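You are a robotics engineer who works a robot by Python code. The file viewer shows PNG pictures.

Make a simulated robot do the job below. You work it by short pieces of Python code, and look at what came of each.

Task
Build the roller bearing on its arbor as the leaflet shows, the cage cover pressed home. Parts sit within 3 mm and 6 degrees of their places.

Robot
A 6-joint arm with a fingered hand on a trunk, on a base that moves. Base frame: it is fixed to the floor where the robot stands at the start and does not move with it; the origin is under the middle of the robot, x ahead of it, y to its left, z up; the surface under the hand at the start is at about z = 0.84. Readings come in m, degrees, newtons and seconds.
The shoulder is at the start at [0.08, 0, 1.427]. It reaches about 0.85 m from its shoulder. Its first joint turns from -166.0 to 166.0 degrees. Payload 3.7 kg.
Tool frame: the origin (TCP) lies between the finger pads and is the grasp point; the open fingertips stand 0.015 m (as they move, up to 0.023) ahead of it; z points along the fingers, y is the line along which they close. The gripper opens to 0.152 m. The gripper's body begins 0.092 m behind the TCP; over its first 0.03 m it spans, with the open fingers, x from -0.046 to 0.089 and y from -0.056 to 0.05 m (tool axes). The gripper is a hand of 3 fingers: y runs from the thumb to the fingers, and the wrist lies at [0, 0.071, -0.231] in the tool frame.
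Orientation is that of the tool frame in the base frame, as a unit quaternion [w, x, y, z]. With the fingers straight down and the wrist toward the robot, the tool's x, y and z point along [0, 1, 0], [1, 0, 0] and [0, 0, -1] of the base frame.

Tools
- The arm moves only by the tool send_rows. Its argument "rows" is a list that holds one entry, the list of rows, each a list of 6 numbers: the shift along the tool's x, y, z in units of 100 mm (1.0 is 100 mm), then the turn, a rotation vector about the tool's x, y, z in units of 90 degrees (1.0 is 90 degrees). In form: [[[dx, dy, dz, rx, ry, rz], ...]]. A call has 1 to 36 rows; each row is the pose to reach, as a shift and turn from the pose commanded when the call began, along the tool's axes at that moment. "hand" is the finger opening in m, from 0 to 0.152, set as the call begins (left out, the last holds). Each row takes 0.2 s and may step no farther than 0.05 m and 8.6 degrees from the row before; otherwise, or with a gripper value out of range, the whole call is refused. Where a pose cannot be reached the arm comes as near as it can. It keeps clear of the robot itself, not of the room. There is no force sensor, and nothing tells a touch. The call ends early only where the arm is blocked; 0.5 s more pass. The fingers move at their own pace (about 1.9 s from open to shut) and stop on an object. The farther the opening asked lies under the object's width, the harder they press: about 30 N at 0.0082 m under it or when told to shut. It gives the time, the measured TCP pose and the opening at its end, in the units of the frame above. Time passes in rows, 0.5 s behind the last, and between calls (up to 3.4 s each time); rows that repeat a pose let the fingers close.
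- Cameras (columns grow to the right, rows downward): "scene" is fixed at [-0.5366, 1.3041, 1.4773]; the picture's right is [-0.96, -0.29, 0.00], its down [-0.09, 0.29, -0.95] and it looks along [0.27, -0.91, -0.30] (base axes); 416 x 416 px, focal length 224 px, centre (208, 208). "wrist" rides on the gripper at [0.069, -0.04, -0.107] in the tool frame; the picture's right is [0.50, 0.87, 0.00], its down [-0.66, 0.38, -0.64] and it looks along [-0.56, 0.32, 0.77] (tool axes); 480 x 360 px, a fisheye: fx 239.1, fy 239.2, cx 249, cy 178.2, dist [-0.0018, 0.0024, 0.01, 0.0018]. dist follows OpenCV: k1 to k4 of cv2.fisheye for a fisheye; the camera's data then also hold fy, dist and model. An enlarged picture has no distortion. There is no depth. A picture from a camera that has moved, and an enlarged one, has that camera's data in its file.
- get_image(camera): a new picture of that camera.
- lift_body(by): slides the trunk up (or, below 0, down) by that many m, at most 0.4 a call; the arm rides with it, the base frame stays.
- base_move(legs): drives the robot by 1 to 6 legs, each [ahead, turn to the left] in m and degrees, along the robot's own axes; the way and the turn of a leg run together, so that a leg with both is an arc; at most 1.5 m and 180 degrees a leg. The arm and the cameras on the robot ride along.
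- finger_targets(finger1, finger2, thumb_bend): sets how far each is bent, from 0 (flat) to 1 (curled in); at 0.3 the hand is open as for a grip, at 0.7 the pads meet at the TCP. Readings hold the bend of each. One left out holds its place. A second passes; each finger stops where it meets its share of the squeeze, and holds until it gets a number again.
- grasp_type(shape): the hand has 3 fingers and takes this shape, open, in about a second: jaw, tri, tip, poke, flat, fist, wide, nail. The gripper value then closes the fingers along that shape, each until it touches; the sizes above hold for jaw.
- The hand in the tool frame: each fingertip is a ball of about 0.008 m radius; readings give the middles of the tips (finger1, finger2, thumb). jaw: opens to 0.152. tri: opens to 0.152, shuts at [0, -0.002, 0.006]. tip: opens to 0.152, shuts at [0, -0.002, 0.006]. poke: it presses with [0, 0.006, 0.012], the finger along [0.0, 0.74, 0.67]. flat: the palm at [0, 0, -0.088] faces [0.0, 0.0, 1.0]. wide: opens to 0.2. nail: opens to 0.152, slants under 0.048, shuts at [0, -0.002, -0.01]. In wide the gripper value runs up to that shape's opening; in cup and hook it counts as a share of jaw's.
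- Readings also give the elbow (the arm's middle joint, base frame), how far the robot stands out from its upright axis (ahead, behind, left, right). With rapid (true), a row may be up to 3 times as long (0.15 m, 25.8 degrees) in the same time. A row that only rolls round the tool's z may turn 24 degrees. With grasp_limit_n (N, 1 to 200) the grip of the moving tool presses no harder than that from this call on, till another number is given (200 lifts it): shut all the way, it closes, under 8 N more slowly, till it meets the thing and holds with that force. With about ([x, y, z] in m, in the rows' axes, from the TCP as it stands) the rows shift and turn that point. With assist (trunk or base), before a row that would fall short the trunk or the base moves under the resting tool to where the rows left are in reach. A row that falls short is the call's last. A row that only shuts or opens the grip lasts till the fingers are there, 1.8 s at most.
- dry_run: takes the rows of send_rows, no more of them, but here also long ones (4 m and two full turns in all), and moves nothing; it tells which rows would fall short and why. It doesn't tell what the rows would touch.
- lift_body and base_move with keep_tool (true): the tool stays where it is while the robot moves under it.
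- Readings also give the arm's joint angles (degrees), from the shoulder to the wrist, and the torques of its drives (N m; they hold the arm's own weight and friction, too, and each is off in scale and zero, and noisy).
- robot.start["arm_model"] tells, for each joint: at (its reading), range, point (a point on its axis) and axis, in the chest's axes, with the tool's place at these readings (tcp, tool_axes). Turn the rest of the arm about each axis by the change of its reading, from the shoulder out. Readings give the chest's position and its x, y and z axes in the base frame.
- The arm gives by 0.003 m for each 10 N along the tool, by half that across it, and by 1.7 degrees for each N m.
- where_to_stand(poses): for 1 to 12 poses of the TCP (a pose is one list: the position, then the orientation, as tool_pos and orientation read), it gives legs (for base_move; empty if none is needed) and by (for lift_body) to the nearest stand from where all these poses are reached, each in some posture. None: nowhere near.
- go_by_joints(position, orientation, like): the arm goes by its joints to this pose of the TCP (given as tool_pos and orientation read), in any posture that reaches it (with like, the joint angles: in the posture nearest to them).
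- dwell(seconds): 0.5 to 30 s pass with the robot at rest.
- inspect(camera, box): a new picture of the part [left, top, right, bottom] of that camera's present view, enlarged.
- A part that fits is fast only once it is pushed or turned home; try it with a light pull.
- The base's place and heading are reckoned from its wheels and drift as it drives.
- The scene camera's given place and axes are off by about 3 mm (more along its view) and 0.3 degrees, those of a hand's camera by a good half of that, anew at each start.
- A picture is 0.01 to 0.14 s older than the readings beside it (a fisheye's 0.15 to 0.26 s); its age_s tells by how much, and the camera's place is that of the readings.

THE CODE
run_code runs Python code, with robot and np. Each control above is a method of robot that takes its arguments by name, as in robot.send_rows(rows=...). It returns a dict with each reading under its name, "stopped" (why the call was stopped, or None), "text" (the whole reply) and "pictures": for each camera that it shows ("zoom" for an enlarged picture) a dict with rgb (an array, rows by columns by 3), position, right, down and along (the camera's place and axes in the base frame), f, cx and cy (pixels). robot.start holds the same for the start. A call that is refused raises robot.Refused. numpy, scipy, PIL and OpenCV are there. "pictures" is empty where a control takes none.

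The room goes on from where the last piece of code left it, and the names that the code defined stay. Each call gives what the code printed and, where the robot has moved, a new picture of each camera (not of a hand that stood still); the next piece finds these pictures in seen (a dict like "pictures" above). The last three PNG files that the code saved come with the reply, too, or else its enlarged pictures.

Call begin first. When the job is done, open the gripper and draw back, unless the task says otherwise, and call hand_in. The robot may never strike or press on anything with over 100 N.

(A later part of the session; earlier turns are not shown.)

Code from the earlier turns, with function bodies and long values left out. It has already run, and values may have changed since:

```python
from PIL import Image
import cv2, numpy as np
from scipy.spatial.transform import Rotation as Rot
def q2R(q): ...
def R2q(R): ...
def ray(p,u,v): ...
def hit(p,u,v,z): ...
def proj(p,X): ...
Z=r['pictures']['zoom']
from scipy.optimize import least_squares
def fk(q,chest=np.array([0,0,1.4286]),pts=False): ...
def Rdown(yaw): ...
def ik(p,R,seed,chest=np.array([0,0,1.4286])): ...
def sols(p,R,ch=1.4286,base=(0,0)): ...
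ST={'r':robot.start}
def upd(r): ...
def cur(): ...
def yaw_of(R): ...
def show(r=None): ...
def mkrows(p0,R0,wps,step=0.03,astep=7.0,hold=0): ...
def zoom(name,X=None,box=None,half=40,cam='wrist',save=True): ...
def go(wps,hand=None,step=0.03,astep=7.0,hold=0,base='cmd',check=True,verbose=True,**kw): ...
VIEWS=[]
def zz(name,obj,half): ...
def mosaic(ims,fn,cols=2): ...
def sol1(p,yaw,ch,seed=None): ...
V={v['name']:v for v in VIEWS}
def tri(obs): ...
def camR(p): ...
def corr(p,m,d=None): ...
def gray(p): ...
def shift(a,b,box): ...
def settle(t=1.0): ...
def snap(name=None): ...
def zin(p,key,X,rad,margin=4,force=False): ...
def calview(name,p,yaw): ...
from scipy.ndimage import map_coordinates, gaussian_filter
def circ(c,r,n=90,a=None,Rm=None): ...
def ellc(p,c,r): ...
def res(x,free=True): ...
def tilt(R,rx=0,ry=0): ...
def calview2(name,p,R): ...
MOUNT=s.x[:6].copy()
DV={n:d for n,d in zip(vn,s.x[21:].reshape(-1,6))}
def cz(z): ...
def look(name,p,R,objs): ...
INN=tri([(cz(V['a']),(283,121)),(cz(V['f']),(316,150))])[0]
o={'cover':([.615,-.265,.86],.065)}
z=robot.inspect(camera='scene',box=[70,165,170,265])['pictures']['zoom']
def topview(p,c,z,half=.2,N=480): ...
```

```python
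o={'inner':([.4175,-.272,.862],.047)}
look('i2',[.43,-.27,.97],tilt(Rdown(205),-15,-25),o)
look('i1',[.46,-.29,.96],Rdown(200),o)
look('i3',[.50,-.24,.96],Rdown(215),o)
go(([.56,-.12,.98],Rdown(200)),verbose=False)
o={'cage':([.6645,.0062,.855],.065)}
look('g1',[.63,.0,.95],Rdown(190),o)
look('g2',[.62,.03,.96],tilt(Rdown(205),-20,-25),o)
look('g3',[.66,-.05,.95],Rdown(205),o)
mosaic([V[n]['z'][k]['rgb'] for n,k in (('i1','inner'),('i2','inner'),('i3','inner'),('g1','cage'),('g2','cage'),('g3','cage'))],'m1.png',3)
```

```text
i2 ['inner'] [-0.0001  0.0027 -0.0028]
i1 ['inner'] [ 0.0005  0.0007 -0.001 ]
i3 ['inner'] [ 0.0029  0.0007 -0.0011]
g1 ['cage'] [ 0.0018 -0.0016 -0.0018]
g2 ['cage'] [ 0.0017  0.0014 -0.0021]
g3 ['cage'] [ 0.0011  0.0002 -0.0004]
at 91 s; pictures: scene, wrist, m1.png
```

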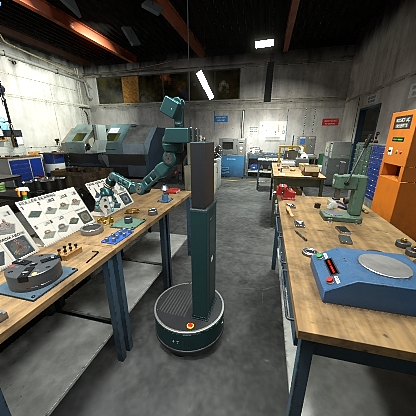

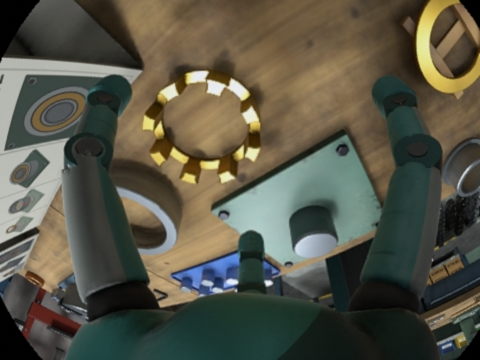

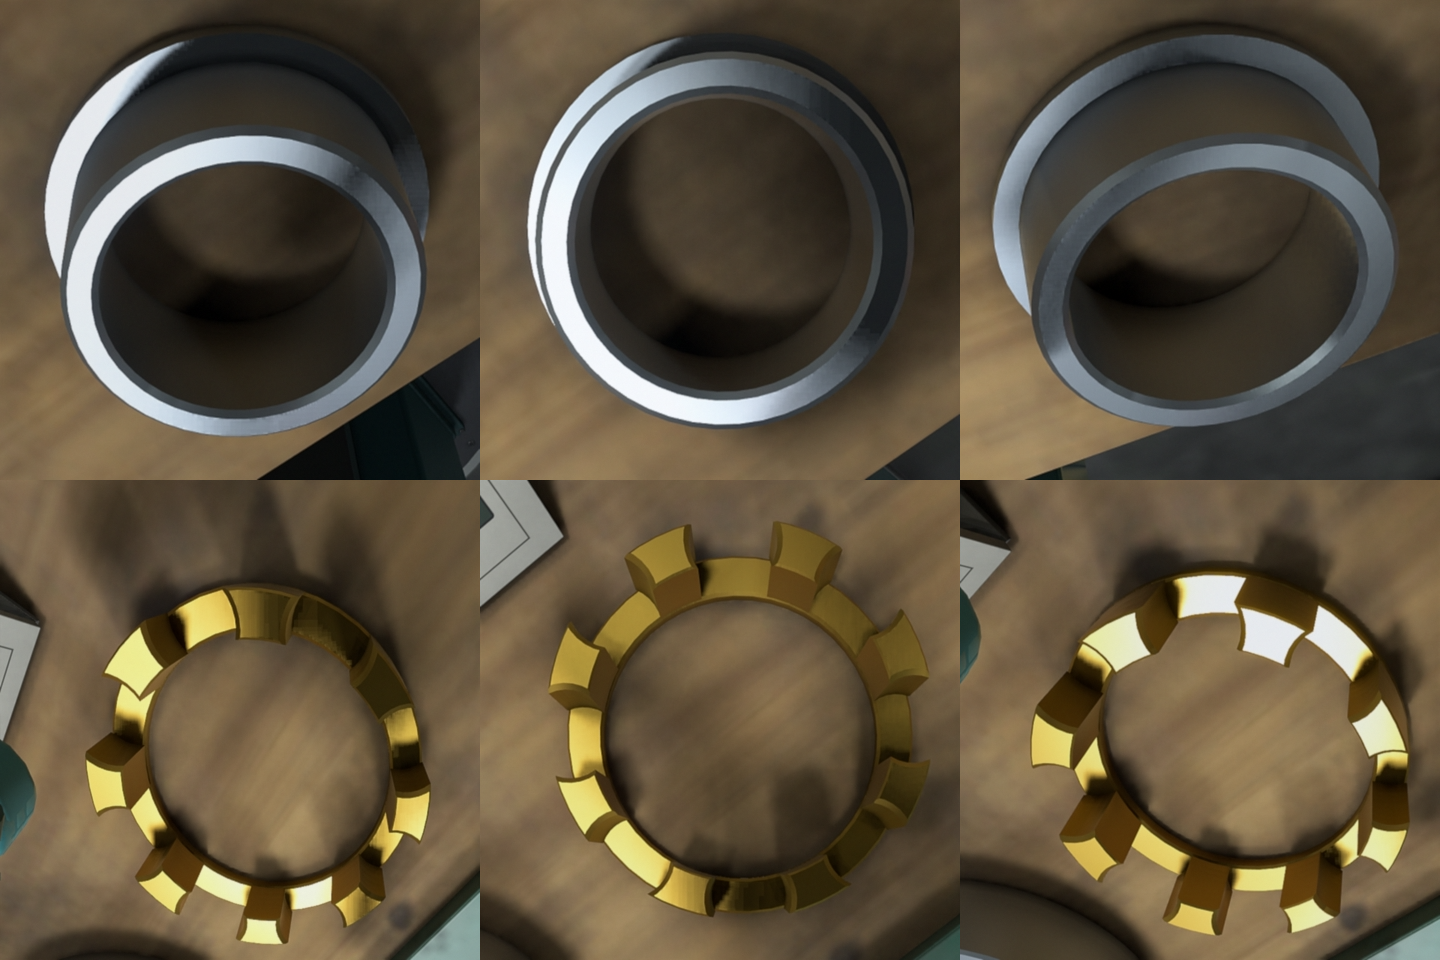

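```python
def edges(z,c,r,win=6,n=90,ang=None,pol=0,minc=6,Rm=None):
    """edge points near the projected circle; pol=+1: brighter outside, -1: brighter inside, 0: any colour edge"""
    a=np.linspace(0,2*np.pi,n,endpoint=False) if ang is None else np.radians(np.asarray(ang))
    uv=proj(z,circ(c,r,a=a,Rm=Rm));uv2=proj(z,circ(c,r,a=a+1e-3,Rm=Rm));uo=proj(z,circ(c,r*1.01,a=a,Rm=Rm))
    t=uv2-uv;t/=np.linalg.norm(t,axis=1)[:,None];nr=np.c_[t[:,1],-t[:,0]];nr*=np.sign(((uo-uv)*nr).sum(1))[:,None]
    if '_s' not in z: z['_s']=np.stack([gaussian_filter(z['rgb'][...,k].astype(float),.8) for k in range(3)],-1)
    im=z['_s'];s=np.arange(-win-1,win+1.01,.25);out=[];H,Wd=im.shape[:2]
    for i in range(len(a)):
        if not(win+2<uv[i,0]<Wd-win-2 and win+2<uv[i,1]<H-win-2):continue
        pr=0
        for dt in(-1.5,0,1.5):
            P=uv[i]+s[:,None]*nr[i]+dt*t[i]-.5
            pr=pr+np.stack([map_coordinates(im[...,k],[P[:,1],P[:,0]],order=1) for k in range(3)],1)/3
        g=(pr[8:]-pr[:-8])/2
        gm=np.linalg.norm(g,axis=1)/1.73 if pol==0 else pol*g.mean(1)
        j=gm.argmax()
        if gm[j]<minc/2 or j in(0,len(gm)-1):continue
        out.append(uv[i]+s[4:-4][j]*nr[i])
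    return np.array(out).reshape(-1,2)
def rays(z,uv):
    if z.get('model')=='fisheye':return np.array([ray(z,*p) for p in uv])
    d=np.c_[(uv[:,0]-z['cx'])/z['f'],(uv[:,1]-z['cy'])/z['f'],np.ones(len(uv))]@np.stack([z['right'],z['down'],z['along']])
    return d/np.linalg.norm(d,axis=1)[:,None]
def hits(z,uv,h):
    d=rays(z,np.atleast_2d(np.array(uv,float)));o=np.array(z['position']);return o+d*((h-o[2])/d[:,2])[:,None]
def draw(z,circs=(),pts=(),scale=1,P3=()):
    im=np.ascontiguousarray(z['rgb']).copy()
    if scale!=1: im=cv2.resize(im,None,fx=scale,fy=scale,interpolation=cv2.INTER_CUBIC)
    cols=[(255,0,0),(0,255,0),(0,255,255),(255,0,255),(255,255,0),(255,128,0)]
    for k,cr in enumerate(circs):
        for u,v in proj(z,circ(cr[0],cr[1],72,Rm=cr[2] if len(cr)>2 else None)):
            cv2.circle(im,(int(round((u*scale-.5)*8)),int(round((v*scale-.5)*8))),7,cols[k%6],-1,cv2.LINE_AA,3)
    for u,v in list(pts)+(list(proj(z,P3)) if len(P3) else []): cv2.drawMarker(im,(int(u*scale),int(v*scale)),(255,0,255),cv2.MARKER_CROSS,7)
    return im
def bbfit(items,x0):
    """items: (zoom, circle index, {l,r,t,b}); x0=[x,y,z0,r0,z1,r1..]"""
    def f(x):
        o=[]
        for z,k,d in items:
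            uv=proj(z,circ([x[0],x[1],x[2+2*k]],x[3+2*k],180))
            e=dict(l=uv[:,0].min(),r=uv[:,0].max(),t=uv[:,1].min(),b=uv[:,1].max())
            o+=[e[a]-b for a,b in d.items()]
        return o
    s=least_squares(f,x0,x_scale=1e-3);return s.x,np.round(s.fun,1)
zi=[cz(V[n]['z']['inner']) for n in('i1','i2','i3')]
x,e=bbfit([(zi[0],0,dict(l=66,r=420,t=136,b=435)),(zi[1],0,dict(l=62,r=428,t=57,b=425)),(zi[2],0,dict(l=77,r=435,t=143,b=425)),
(zi[0],1,dict(l=92,r=395,t=161,b=417)),(zi[1],1,dict(l=87,r=401,t=86,b=399)),(zi[2],1,dict(l=104,r=408,t=168,b=409)),
(zi[0],2,dict(l=45,r=429,t=32)),(zi[1],2,dict(l=48,t=34)),(zi[2],2,dict(l=33,r=419,t=33)),
(zi[0],3,dict(l=71,t=61)),(zi[2],3,dict(l=60,t=62)),
(zi[0],4,dict(b=325)),(zi[1],4,dict(b=358,l=111,r=372)),(zi[2],4,dict(b=307))],[.4175,-.272,.872,.035,.872,.03,.845,.04,.845,.036,.84,.028])
print(x,e)
mosaic([draw(z,[([x[0],x[1],x[2+2*k]],x[3+2*k]) for k in range(5)]) for z in zi],'m1.png',3)
```

```text
[ 0.4182 -0.2718  0.8776  0.0363  0.8776  0.031   0.845   0.0436  0.8457  0.0377  0.8416  0.0299] [ 1.1  2.5 -3.5 -0.7 -2.3 -1.4  2.  -0.3  2.5 -0.4  1.3  1.7  0.9  1.3 -1.8 -0.5 -1.  -1.3  1.1  0.8  0.6 -0.2  1.   0.8  0.8  0.3 -2.5 -1.  -0.7
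  1.1 -0.7  2.1  0.5 -1.5 -0.4  1.5 -3.2  0.2 -2.9 -3.   3.1]
at 91 s; pictures: m1.png
```

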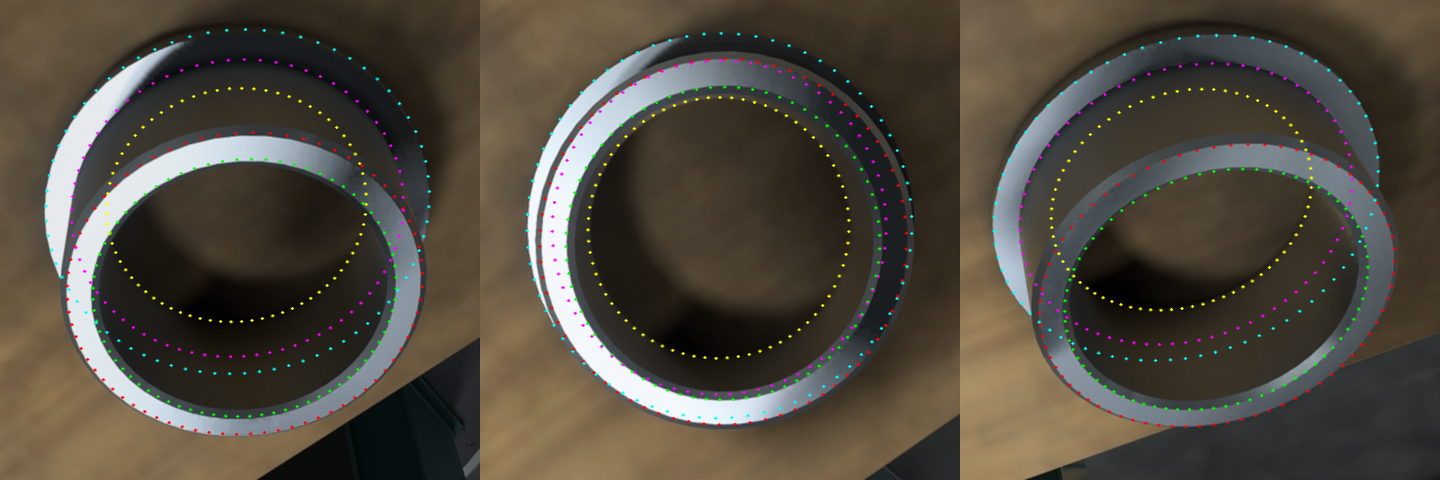

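```python
INNER=dict(c=np.array([.4182,-.2718]),top=.8776)
o={'outer':([.635,.167,.865],.082)}
look('o1',[.64,.13,.96],Rdown(210),o)
v=look('o2',[.60,.19,.98],tilt(Rdown(220),-20,-28),o)
go(([.56,.14,1.03],tilt(Rdown(220),-10,-40)),verbose=False)
v=look('L1',[.62,.10,1.06],tilt(Rdown(225),-5,-70),{})
mosaic([V[n]['z'][k]['rgb'] for n,k in (('o1','outer'),('o2','outer'))]+[v['rgb']],'m1.png',3)
```

```text
o1 ['outer'] [ 0.0008  0.0004 -0.0005]
o2 ['outer'] [0.0004 0.002  0.0003]
L1 [] [ 0.0016 -0.0007 -0.0002]
at 101 s; pictures: scene, wrist, m1.png
```

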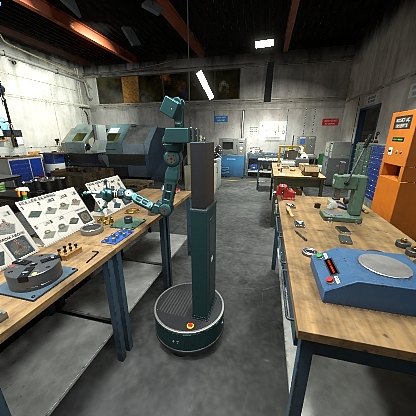

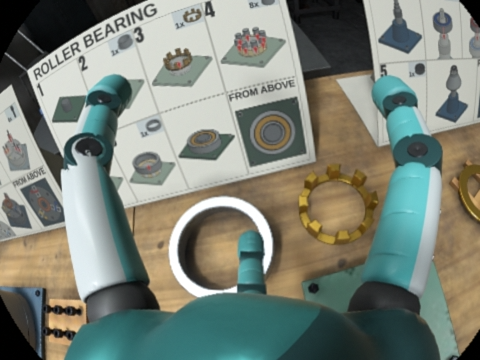

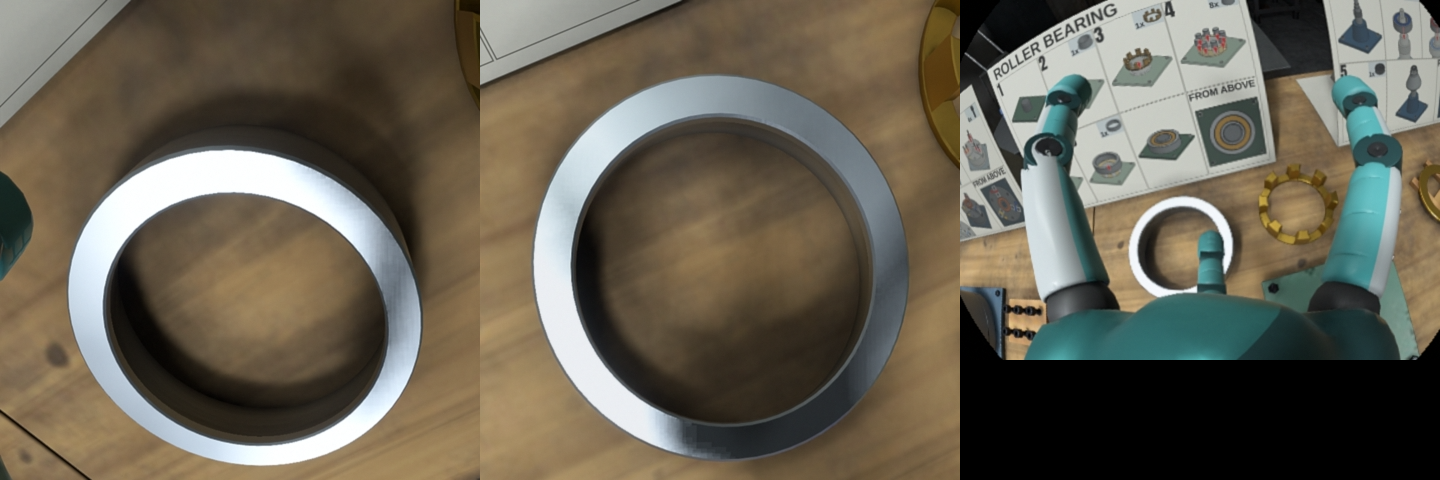

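```python
def zb(box): return robot.inspect(camera='wrist',box=box)['pictures']['zoom']['rgb']
a=[zb([145,0,225,90]),zb([210,0,300,90]),zb([225,85,315,175]),zb([170,105,245,180]),zb([115,110,195,190])]
v=look('L2',[.62,.23,1.06],tilt(Rdown(230),-5,-70),{})
mosaic(a+[v['rgb']],'m1.png',3)
```

```text
L2 [] [ 0.001   0.0003 -0.0017]
at 103 s; pictures: scene, wrist, m1.png
```

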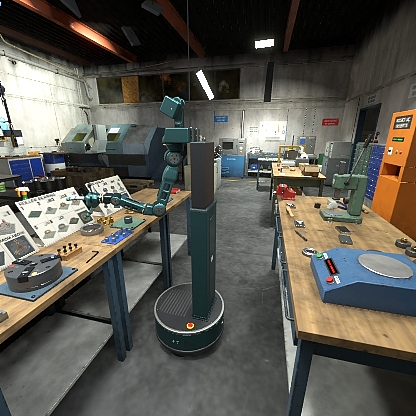

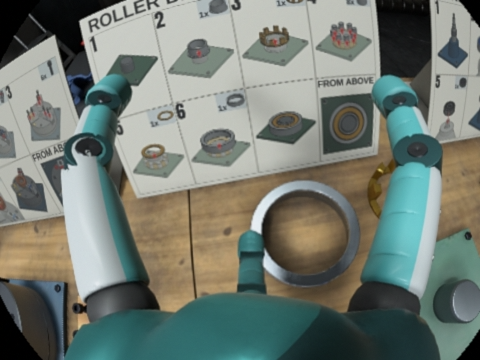

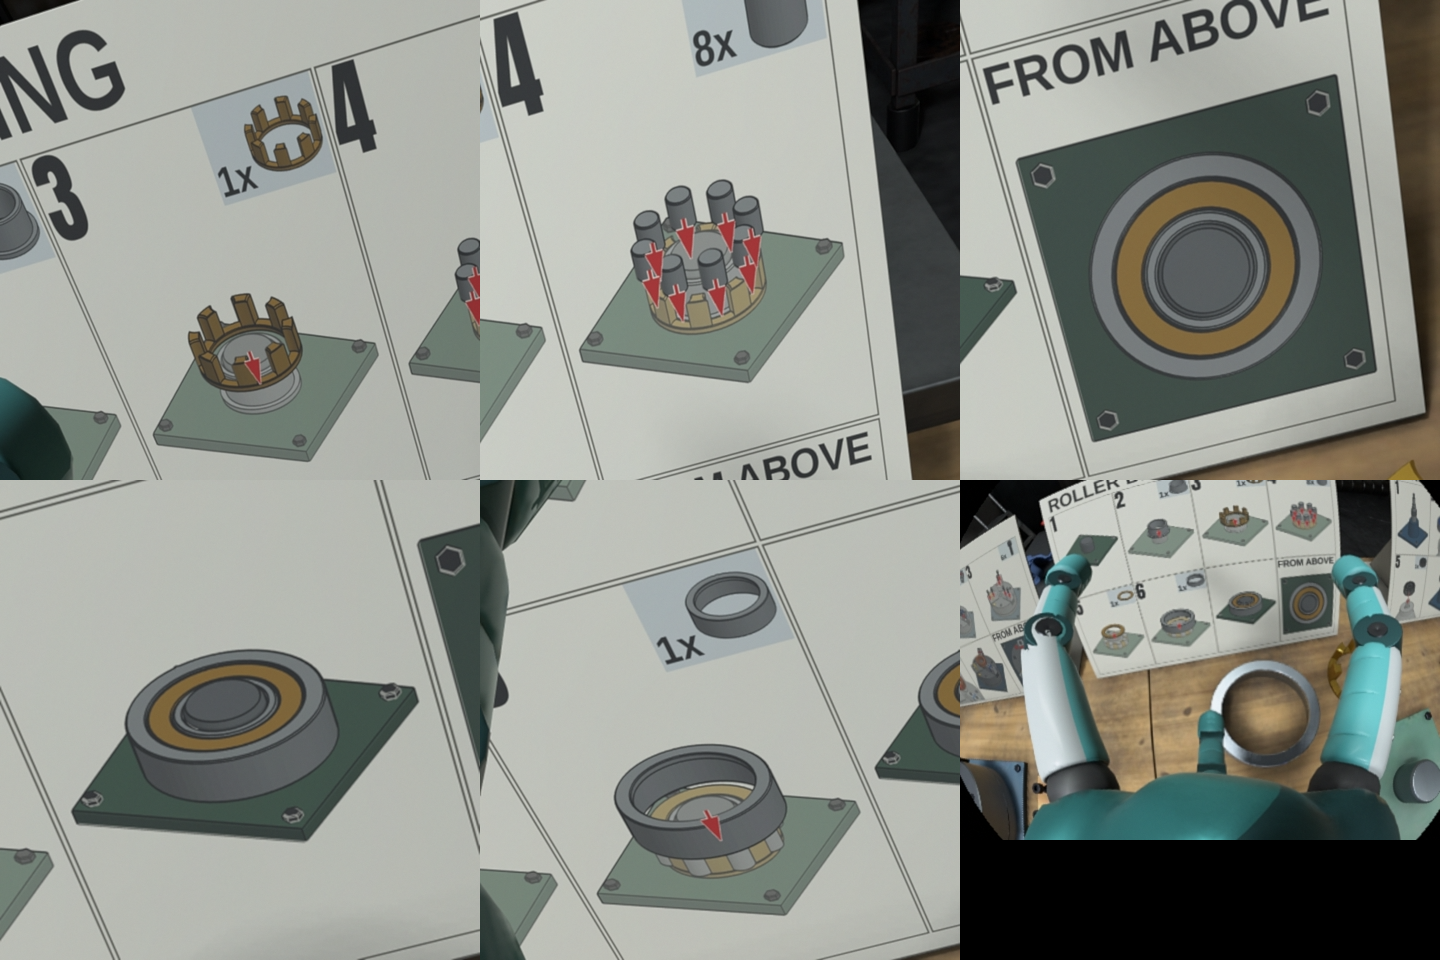

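```python
a=[zb([160,0,245,85]),zb([125,130,190,195]),zb([185,115,255,185]),zb([245,175,365,295])]
go(([.56,.16,1.02],tilt(Rdown(230),-10,-35)),verbose=False)
o={'tray':([.41,.17,.86],.11)}
look('r1',[.41,.17,1.0],tilt(Rdown(235),-5,-30),o)
look('r2',[.44,.17,.96],Rdown(232),o)
mosaic(a+[V[n]['z']['tray']['rgb'] for n in ('r1','r2')],'m1.png',3)
```

```text
r1 ['tray'] [ 0.0023  0.0009 -0.0008]
r2 ['tray'] [ 0.0011  0.0009 -0.0022]
at 111 s; pictures: scene, wrist, m1.png
```

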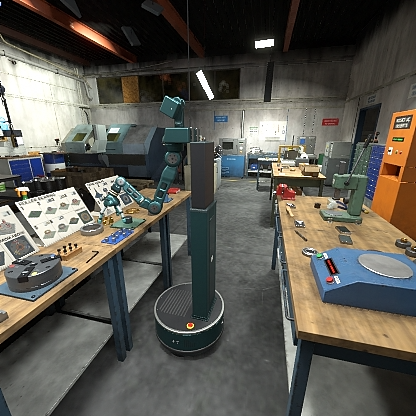

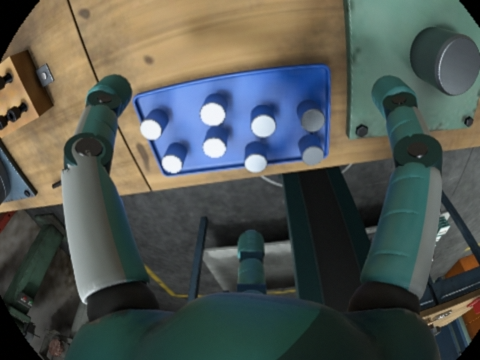

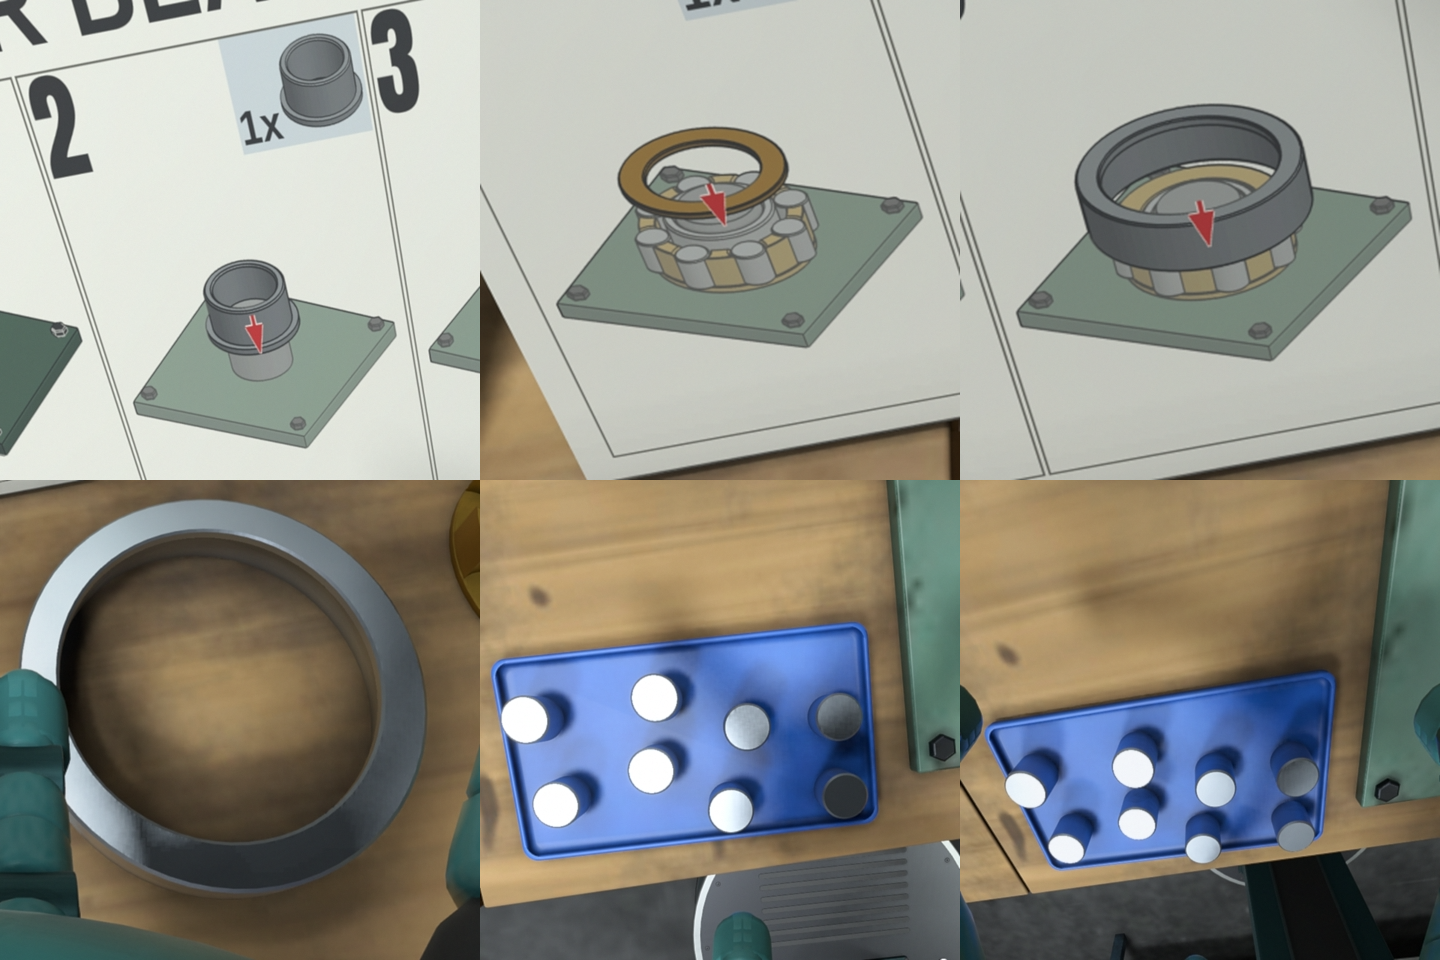

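```python
z1,z2=cz(V['r1']['z']['tray']),cz(V['r2']['z']['tray'])
A=[(45,239),(76,325),(174,217),(171,290),(267,246),(251,330),(360,237),(365,315)]
B=[(65,309),(106,369),(172,288),(177,343),(255,308),(243,368),(337,297),(335,355)]
ROL=[]
for a,b in zip(A,B):
    X,e=tri([(z1,a),(z2,b)]);print(X,e);ROL.append(X)
ROL=np.array(ROL)
def efit(zs,x0,ks,win=(6,3),free=None,angs=None,pol=None):
    """concentric circles; x=[x,y,z0,r0,...]"""
    x=np.array(x0,float);free=np.arange(len(x)) if free is None else np.array(free)
    for w in win:
        E=[(z,k,edges(z,[x[0],x[1],x[2+2*k]],x[3+2*k],w,pol=(pol or {}).get(k,0),ang=None if angs is None else angs(z,k,x))) for z in zs for k in ks]
        def f(y):
            xx=x.copy();xx[free]=y
            return np.concatenate([(np.linalg.norm(hits(z,e,xx[2+2*k])[:,:2]-xx[:2],axis=1)-xx[3+2*k])*1000 for z,k,e in E if len(e)])
        s=least_squares(f,x[free],x_scale=1e-3,loss='soft_l1',f_scale=.15);x[free]=s.x
    return x,np.median(np.abs(s.fun)),len(s.fun)
for X in ROL[[0,2,3,4]]: print(efit([z1,z2],[*X,.0105],[0],pol={0:-1}))
za=[corr(V[n]['z']['top'],MOUNT,DV[n]) for n in('k3','k4','k7','t1','t3','t4')]
xa,e,n=efit(za,[.4777,-.0211,.8968,.0265],[0],win=(12,5,3),pol={0:-1});print('arbor',xa,e,n)
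zc=[cz(V[n]['z']['cover']) for n in('c1','c2')]
xc,e=bbfit([(zc[0],0,dict(l=99,r=428,t=100,b=429)),(zc[1],0,dict(l=80,r=435,t=65,b=431)),(zc[0],1,dict(l=148,r=381,t=168,b=397)),(zc[1],1,dict(l=132,r=384,t=121,b=380))],[.617,-.27,.86,.055,.86,.04]);print('cover',xc,e)
zo=[cz(V[n]['z']['outer']) for n in('o1','o2')]
xo,e=bbfit([(zo[0],0,dict(l=69,r=422,t=150,b=465)),(zo[1],0,dict(l=54,r=429,t=75,b=459)),(zo[0],1,dict(l=104,r=390,t=192,b=446)),(zo[1],1,dict(l=91,r=394,t=114,b=424))],[.635,.167,.875,.075,.875,.06]);print('outer',xo,e)
zg=[cz(V[n]['z']['cage']) for n in('g1','g2','g3')]
xg,e=bbfit([(zg[0],0,dict(l=114,t=108,b=429)),(zg[1],0,dict(l=88,r=431,t=78,b=431)),(zg[2],0,dict(t=94,b=411)),(zg[0],1,dict(l=144,r=392,b=407)),(zg[1],1,dict(l=120,r=400,t=116,b=403)),(zg[2],1,dict(l=139,t=132,b=388))],[.6645,.006,.845,.056,.845,.046]);print('cage',xg,e)
cc=lambda x:[([x[0],x[1],x[2+2*k]],x[3+2*k]) for k in range((len(x)-2)//2)]
mosaic([draw(z,cc(xg)) for z in zg]+[draw(zc[0],cc(xc)),draw(zo[0],cc(xo)),draw(za[2],cc(xa))],'m1.png',3)
```

```text
[0.4291 0.2685 0.87  ] [[-1.6, -0.4], [1.4, 0.1]]
[0.3855 0.2601 0.8708] [[-1.3, -0.2], [1.0, 0.0]]
[0.4331 0.205  0.8702] [[-1.3, -0.2], [1.2, 0.1]]
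[0.3978 0.2109 0.8697] [[-0.8, -0.1], [0.7, 0.0]]
[0.4145 0.1612 0.8696] [[-1.1, -0.0], [1.0, 0.0]]
[0.3731 0.1733 0.8695] [[-0.8, -0.0], [0.6, 0.0]]
[0.4141 0.1145 0.8681] [[-1.6, 0.1], [1.4, -0.0]]
[0.3743 0.1144 0.8683] [[-1.2, 0.1], [1.0, 0.0]]
(array([0.4285, 0.268 , 0.8715, 0.0108]), np.float64(0.3617058550773582), 180)
(array([0.4325, 0.2044, 0.871 , 0.0109]), np.float64(0.3325343648719224), 180)
(array([0.3973, 0.2106, 0.8712, 0.0108]), np.float64(0.33305780970224996), 180)
(array([0.4139, 0.161 , 0.8707, 0.0109]), np.float64(0.294097050312807), 180)
arbor [ 0.4774 -0.0206  0.8972  0.0262] 0.1233598903686399 504
cover [ 0.6121 -0.2675  0.8582  0.0545  0.8598  0.0385] [-0.8  0.5  0.9 -1.4  0.3  0.2 -0.4  0.5 -0.7 -1.2  0.6 -1.2  0.6  0.9 -0.6  1.1]
outer [0.6281 0.175  0.8794 0.0697 0.8789 0.0567] [-1.1 -2.8 -0.3 -1.2  0.7  1.3 -0.2  1.3 -0.6 -3.5  0.1 -2.5  1.8  3.6 -0.2  2.6]
cage [0.6616 0.005  0.8463 0.0547 0.8444 0.0449] [ 2.9 -5.1 -1.5 -1.6 -2.3  0.4  1.6  3.7  1.3  3.2  3.3 -2.4 -1.4 -2.7 -1.6 -0.4 -2.4  0.9  0.1]
at 111 s; pictures: m1.png
```

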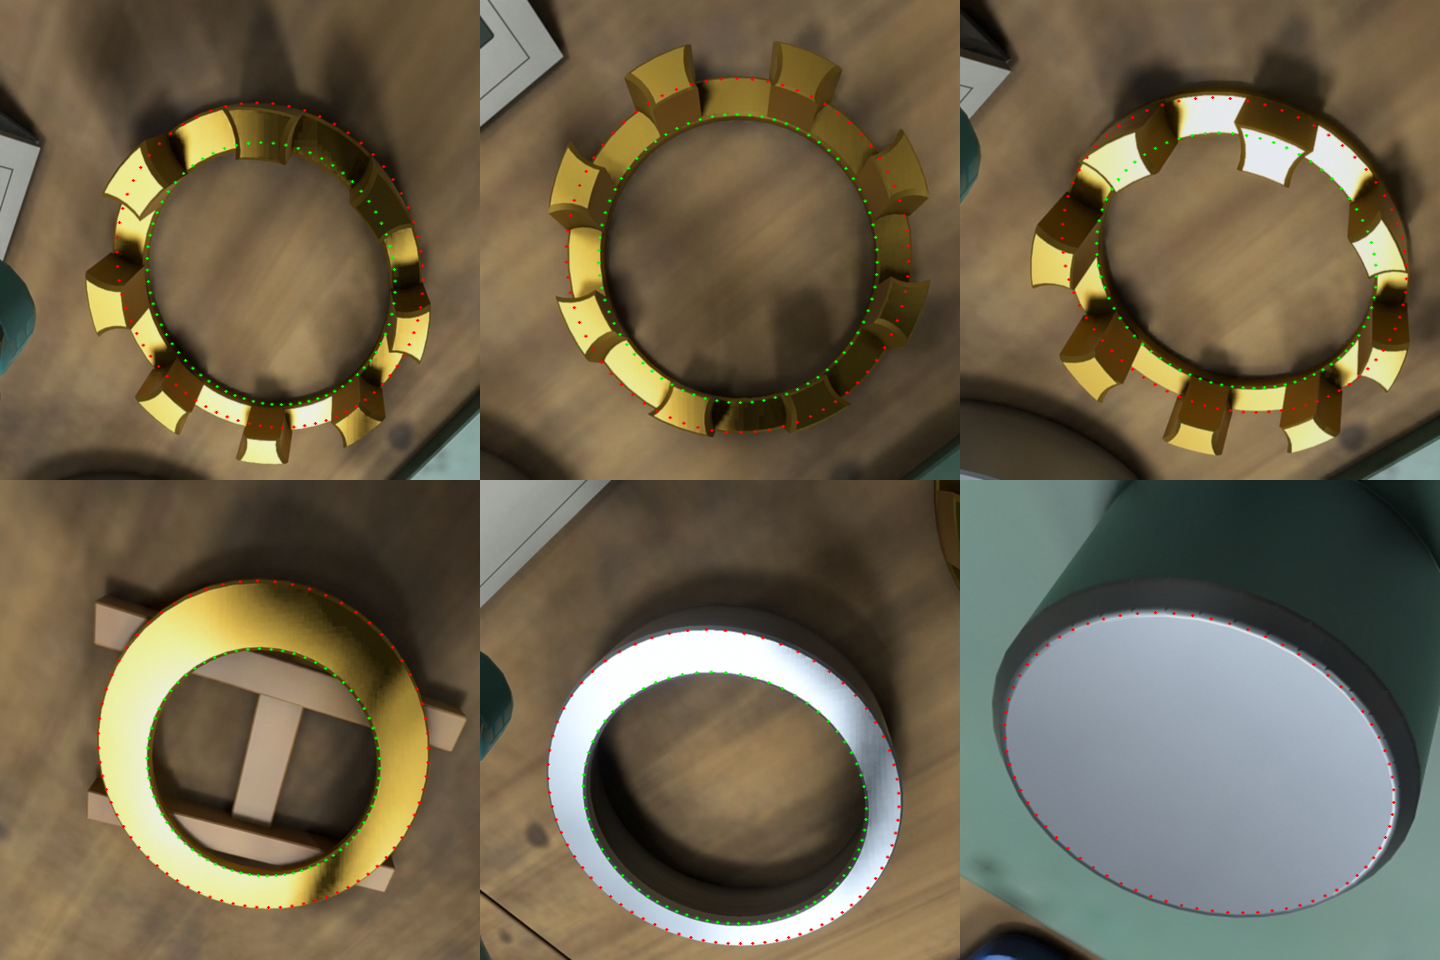

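```python
go(([.47,.12,1.0],Rdown(225)),verbose=False)
def grip(w,n=1,**kw):
    r=upd(robot.send_rows(rows=[[[0,0,0,0,0,0]]*n],hand=w,**kw));return r
TIP={};ims=[];ims2=[]
for w in (.14,.125,.11,.09,.075,.05,.035,.023):
    r=grip(w);r=settle(.5);TIP[w]=np.array(r['fingertips']);print(w,r['opening'],r['bend'],r['fingertips'])
    if w in(.11,.075,.023):
        ims.append(robot.get_image(camera='wrist')['pictures']['wrist']['rgb'])
        ims2.append(zoom('s',cur()[0]+[0,0,.04],half=22,cam='scene')['rgb'])
mosaic(ims+ims2,'m1.png',3)
```

```text
0.14 0.1393 [0.33, 0.33, 0.34] [[0.0684, 0.0393, 0.0057], [-0.0683, 0.0387, 0.006], [0.0001, -0.0774, 0.0056]]
0.125 0.1213 [0.37, 0.37, 0.38] [[0.06, 0.0348, 0.0055], [-0.0607, 0.0354, 0.0061], [0.0001, -0.0711, 0.0062]]
0.11 0.1089 [0.41, 0.41, 0.41] [[0.0537, 0.0305, 0.0054], [-0.0541, 0.0303, 0.0061], [0.0, -0.0631, 0.0061]]
0.09 0.0889 [0.47, 0.47, 0.46] [[0.0458, 0.0256, 0.0052], [-0.0458, 0.026, 0.006], [-0.0006, -0.0536, 0.006]]
0.075 0.0744 [0.5, 0.5, 0.51] [[0.0399, 0.0231, 0.006], [-0.0405, 0.0234, 0.0048], [-0.0001, -0.0447, 0.006]]
0.05 0.0508 [0.57, 0.57, 0.57] [[0.0292, 0.0162, 0.0064], [-0.029, 0.0172, 0.0062], [-0.0001, -0.0336, 0.0058]]
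0.035 0.0363 [0.61, 0.61, 0.6] [[0.0218, 0.0135, 0.0064], [-0.0221, 0.0139, 0.0056], [0.0, -0.0261, 0.0064]]
0.023 0.0234 [0.64, 0.64, 0.64] [[0.0175, 0.0104, 0.0064], [-0.0168, 0.0106, 0.0061], [-0.0007, -0.0195, 0.0061]]
at 125 s; pictures: scene, wrist, m1.png
```

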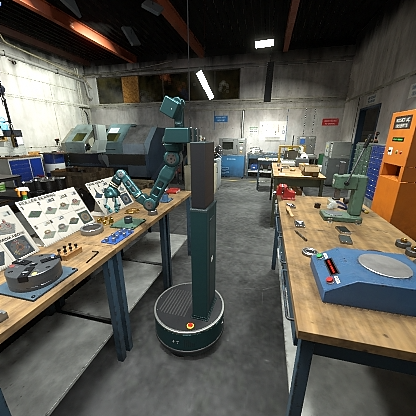

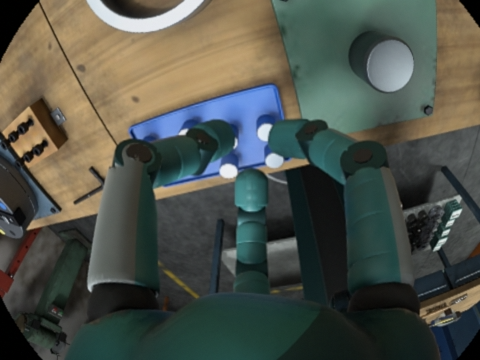

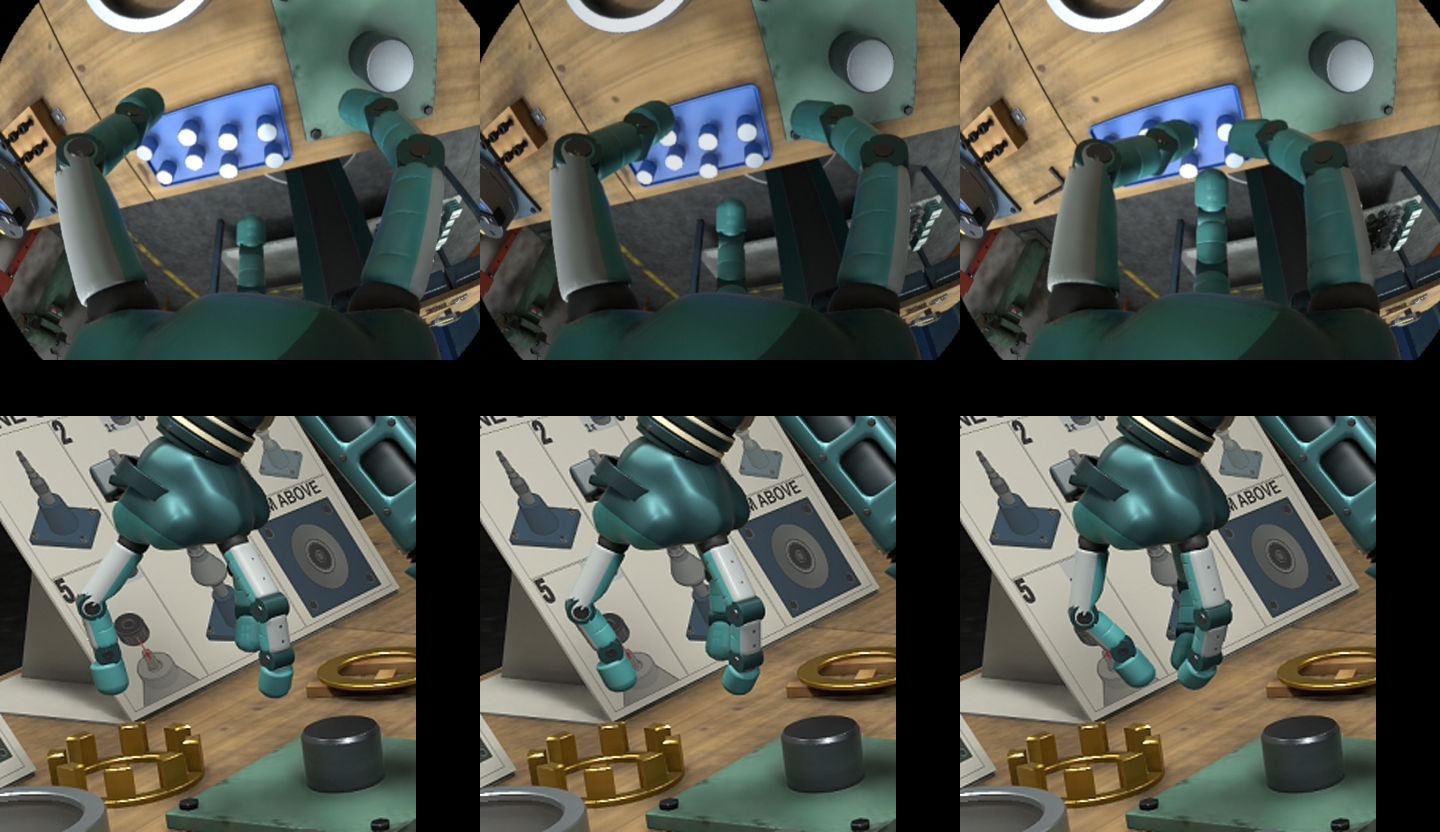

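```python
def fine(p,R,tol=.0005,n=3,rest=.8,verbose=True,rtol=.25,**kw):
    """move, then correct the command until the measured pose is at p,R"""
    p=np.array(p,float)
    go((p+ST.get('off',0),R),verbose=False,**kw);settle(rest)
    for i in range(n):
        pm,Rm=cur();e=p-pm;er=Rot.from_matrix(R@Rm.T).as_rotvec()
        if np.abs(e).max()<tol and np.degrees(np.linalg.norm(er))<rtol*2:break
        if np.linalg.norm(e)>.008: print('large error',e);break
        er=er*.7 if np.degrees(np.linalg.norm(er))>rtol else 0*er
        go((ST['cmd'][0]+e*.8,Rot.from_rotvec(er).as_matrix()@ST['cmd'][1]),verbose=False,check=False);settle(rest)
    pm,Rm=cur()
    if verbose: print('fine: err mm',np.round((pm-p)*1000,1),'deg',np.round(np.degrees(Rot.from_matrix(Rm@R.T).as_rotvec()),2),'cmd-meas',np.round((ST['cmd'][0]-pm)*1000,1),'iters',i)
def rel(d,**kw):
    return go((ST['cmd'][0]+np.array(d,float),ST['cmd'][1]),**kw)
grip(.105)
go([([.48,-.05,1.0],Rdown(205)),([.44,-.26,.97],Rdown(200))],verbose=False)
fine([.4182,-.2718,.925],Rdown(200))
v=snap('ih');z=cz(zin(v,'inner',[.4182,-.2718,.87],.046,force=True))
xi=np.array([.4182,-.2718,.8776,.0363,.8776,.031])
x,e,n=efit([z],xi,[0,1],win=(6,3),free=[0,1],pol={0:-1,1:1});print(x,e,n)
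Image.fromarray(draw(z,cc(x))).save('m1.png')
```

```text
fine: err mm [ 0.  -1.6  0.9] deg [-0.03  0.16 -0.05] cmd-meas [-1.4  0.2  2.1] iters 2
[ 0.4167 -0.2717  0.8776  0.0363  0.8776  0.031 ] 0.16692453772500226 173
at 135 s; pictures: scene, wrist, m1.png
```

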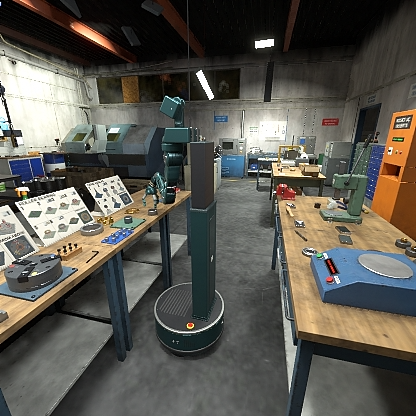

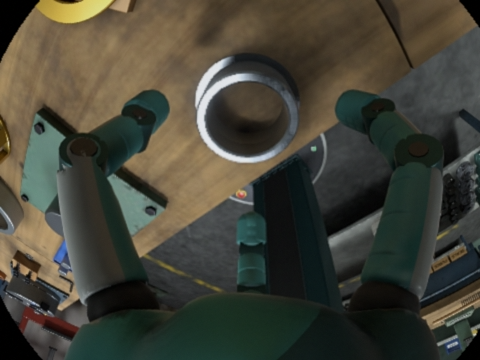

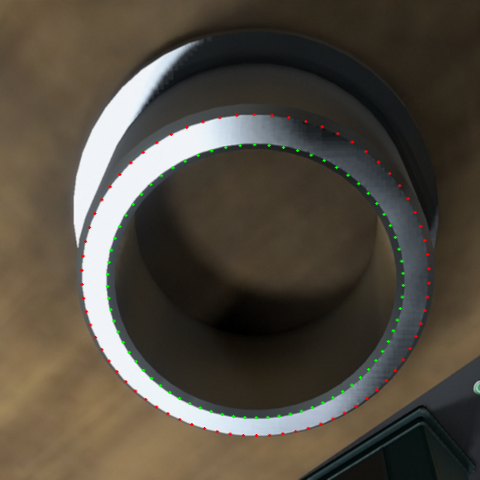

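```python
def campose():
    p=robot.get_image(camera='wrist')['pictures']['wrist'];return p
def st(tag=''):
    p,R=cur();print(tag,'cmd',np.round((ST['cmd'][0]-pt)*1000,2),'meas',np.round((p-pt)*1000,2),'rot',np.round(np.degrees(Rot.from_matrix(R@Rdown(200).T).as_rotvec()),2),ST['r']['joint angles'])
pt=np.array([.4175,-.2718,.925])
st()
for d in ([0,.001,0],[0,.001,0],[0,.001,0],[0,.001,0],[0,-.001,0],[0,-.001,0],[0,-.001,0],[0.001,0,0],[0.001,0,0],[0.001,0,0],[-.001,0,0],[-.001,0,0]):
    rel(d,verbose=False,check=False);settle(.8);st()
settle(3);st('3s')
settle(5);st('8s')
```

```text
cmd [-0.66 -1.36  2.96] meas [ 0.7 -1.6  0.9] rot [-0.03  0.16 -0.05] [47.5, 23.1, 0.0, 100.9, 37.4, -103.1, 128.1]
 cmd [-0.66 -0.36  2.96] meas [-0.2 -0.5  0.5] rot [-0.03  0.16 -0.05] [47.4, 23.0, 0.0, 101.0, 37.3, -103.0, 128.2]
 cmd [-0.66  0.64  2.96] meas [0.  1.4 0.3] rot [-0.12  0.23  0.04] [47.3, 22.9, 0.0, 101.3, 37.3, -103.2, 128.4]
 cmd [-0.66  1.64  2.96] meas [1.  1.  0.9] rot [-0.12  0.23  0.04] [47.3, 22.8, 0.0, 101.5, 37.3, -103.2, 128.5]
 cmd [-0.66  2.64  2.96] meas [-1.3  2.1  1.8] rot [-0.12  0.23  0.04] [47.2, 22.7, 0.0, 101.7, 37.3, -103.3, 128.6]
 cmd [-0.66  1.64  2.96] meas [-1.3  2.1  1.8] rot [-0.12  0.23  0.04] [47.2, 22.7, 0.0, 101.7, 37.3, -103.3, 128.6]
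 cmd [-0.66  0.64  2.96] meas [ 0.1  0.8 -0.3] rot [-0.12  0.23  0.04] [47.3, 22.9, 0.0, 101.4, 37.3, -103.2, 128.4]
 cmd [-0.66 -0.36  2.96] meas [ 0.2 -0.1  0. ] rot [-0.12  0.23  0.04] [47.4, 23.0, 0.0, 101.1, 37.3, -103.1, 128.3]
 cmd [ 0.34 -0.36  2.96] meas [ 0.8 -0.5  1.5] rot [-0.12  0.23  0.04] [47.2, 23.1, 0.0, 101.1, 37.3, -103.1, 128.4]
 cmd [ 1.34 -0.36  2.96] meas [2.5 0.4 1.1] rot [-0.12  0.23  0.04] [47.1, 23.2, 0.0, 101.0, 37.2, -103.0, 128.5]
 cmd [ 2.34 -0.36  2.96] meas [2.4 1.  1.6] rot [-0.12  0.23  0.04] [47.0, 23.3, 0.0, 100.8, 37.2, -102.9, 128.5]
 cmd [ 1.34 -0.36  2.96] meas [ 2.1 -0.2  0.8] rot [-0.12  0.23  0.04] [47.1, 23.2, 0.0, 100.9, 37.2, -103.0, 128.4]
 cmd [ 0.34 -0.36  2.96] meas [1.4 0.5 0.9] rot [-0.12  0.23  0.04] [47.2, 23.0, 0.0, 101.2, 37.3, -103.1, 128.5]
3s cmd [ 0.34 -0.36  2.96] meas [1.5 0.5 0.9] rot [-0.12  0.23  0.04] [47.2, 23.0, 0.0, 101.2, 37.3, -103.1, 128.5]
8s cmd [ 0.34 -0.36  2.96] meas [1.5 0.5 0.9] rot [-0.12  0.23  0.04] [47.2, 23.0, 0.0, 101.2, 37.3, -103.1, 128.5]
at 158 s; pictures: scene, wrist
```

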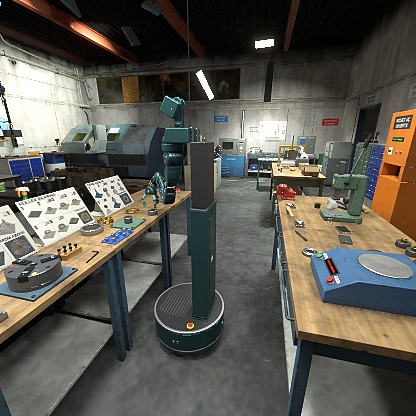

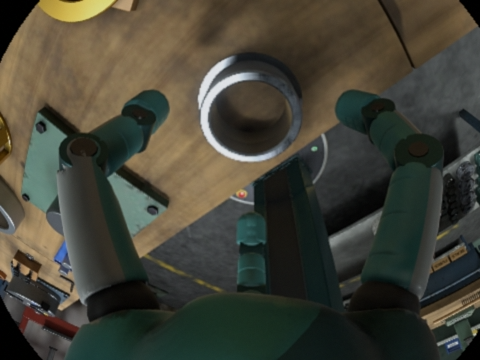

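```python
M=[]
for v in VIEWS[10:]:
    p,R=v['tcp'];M.append(np.r_[R.T@(v['position']-p),Rot.from_matrix(R.T@camR(v)).as_rotvec()])
M=np.array(M);CP=np.median(M[:,:3],0);CR=Rot.from_rotvec(M[:,3:].mean(0)).as_matrix();print(CP,M.std(0))
def tcp_of(z):
    """TCP pose that goes with an uncorrected picture"""
    R=camR(z)@CR.T;return np.array(z['position'])-R@CP,R
def moveto(p,R,**kw):
    return go((np.array(p,float),R),**kw)
v=snap('ih2');z0=zin(v,'inner',[.4182,-.2718,.87],.046,force=True);z=cz(z0)
x,e,n=efit([z],xi,[0,1],win=(8,3),free=[0,1],pol={0:-1,1:1});print(x,e,n,tcp_of(z0)[0]);d=x[:2]-tcp_of(z0)[0][:2];print(d)
rel([d[0],d[1],-.056],step=.015);settle(.8)
v=snap('ih3');z0=zin(v,'inner',[.4182,-.2718,.87],.05,force=True);z=cz(z0)
x,e,n=efit([z],xi,[0,1],win=(10,3),free=[0,1],pol={0:-1,1:1});print(x,e,n,tcp_of(z0)[0]);d=x[:2]-tcp_of(z0)[0][:2];print(d)
Image.fromarray(draw(z,cc(x))).save('m1.png')
```

```text
[ 0.0688 -0.04   -0.1069] [0.001  0.0008 0.0009 0.001  0.0013 0.0014]
[ 0.4171 -0.2719  0.8776  0.0363  0.8776  0.031 ] 0.14824099727693898 155 [ 0.4179 -0.2719  0.9266]
[-0.0008 -0.    ]
t 159.6 pos [0.4175, -0.273, 0.8694] yaw -160.0 z [-0.0067 -0.0026 -1.    ] open 0.1026 q [47.4, 19.7, 0.0, 93.5, 36.3, -94.5, 121.7] chest 1.3389 stopped None
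   meas-cmd mm [ 0.5 -0.8 -2.6] deg [-0.15  0.39  0.04]
[ 0.4168 -0.2714  0.8776  0.0363  0.8776  0.031 ] 0.137426281341297 119 [ 0.4167 -0.2723  0.871 ]
[0.     0.0009]
at 160 s; pictures: scene, wrist, m1.png
```

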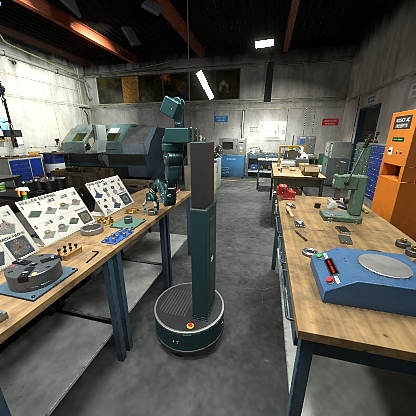

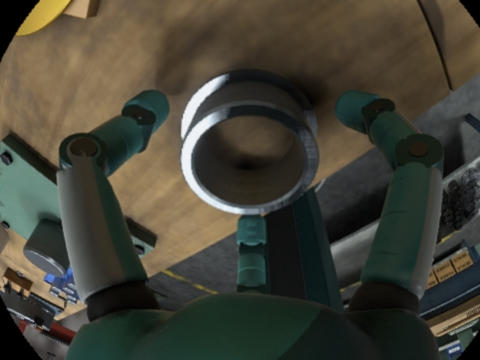

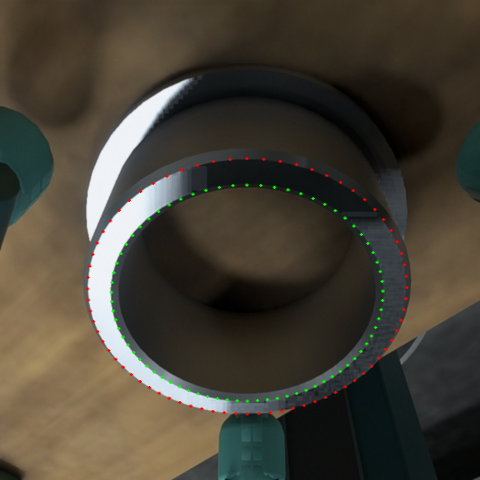

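```python
rel([0,.0007,0],verbose=False)
r=grip(.06,n=3,grasp_limit_n=30);r=settle(.6);show();print(r['fingertips'],r['bend'],r['joint torques'])
def relfit(z0,x,ks,pol,win=(10,4,3),fz=True,angs=None):
    """fit concentric circles of known radii and spacing; the centre and (fz) the height are free. returns x"""
    z=cz(z0);x=np.array(x,float)
    for w in win:
        E=[(k,edges(z,[x[0],x[1],x[2+2*k]],x[3+2*k],w,pol=pol.get(k,0),ang=None if angs is None else angs(z,k,x))) for k in ks]
        def f(y):
            return np.r_[np.concatenate([(np.linalg.norm(hits(z,e,x[2+2*k]+y[2])[:,:2]-x[:2]-y[:2],axis=1)-x[3+2*k])*1000 for k,e in E if len(e)]),y[2]*(1 if fz else 1e5)]
        s=least_squares(f,np.zeros(3),x_scale=1e-3,loss='soft_l1',f_scale=.15);x[:2]+=s.x[:2];x[2::2]+=s.x[2]
    return x,round(float(np.median(np.abs(s.fun))),3),len(s.fun)
rel([0,0,.02],step=.008);r=settle(.8);print(r['fingertips'],r['opening'],r['joint torques'])
v=snap('ih4');p=tcp_of(v)[0];z0=zin(v,'inner',p,.05,force=True)
x,e,n=relfit(z0,[p[0],p[1],p[2]+.0066,.0363,p[2]+.0066,.031],[0,1],{0:-1,1:1},win=(14,6,3));print(x[:3]-p,e,n)
Image.fromarray(draw(cz(z0),cc(x)+[([x[0],x[1],x[2]-.0326],.0436)])).save('m1.png')
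```

```text
t 163.7 pos [0.4176, -0.2718, 0.8688] yaw -160.0 z [-0.0067 -0.0026 -1.    ] open 0.0703 q [47.3, 19.5, 0.0, 93.9, 36.3, -94.4, 121.8] chest 1.3391 stopped None
[[0.0369, 0.0208, 0.0062], [-0.0359, 0.0209, 0.0061], [0.0002, -0.0441, 0.006]] [0.52, 0.53, 0.5] [1.0, 9.75, 1.72, 6.78, 0.64, 0.72, -0.16]
t 164.8 pos [0.4176, -0.2718, 0.8905] yaw -160.0 z [-0.0039 -0.0021 -1.    ] open 0.0703 q [47.3, 20.7, 0.0, 96.7, 36.5, -97.7, 124.3] chest 1.3391 stopped None
   meas-cmd mm [ 0.6 -0.3 -1.5] deg [-0.12  0.23  0.04]
[[0.0369, 0.0208, 0.0062], [-0.0359, 0.0209, 0.0061], [0.0002, -0.0441, 0.006]] 0.0703 [1.08, 9.89, 1.88, 6.94, 0.61, 0.79, -0.14]
[ 0.0003 -0.0003  0.0074] 0.116 122
at 166 s; pictures: scene, wrist, m1.png
```

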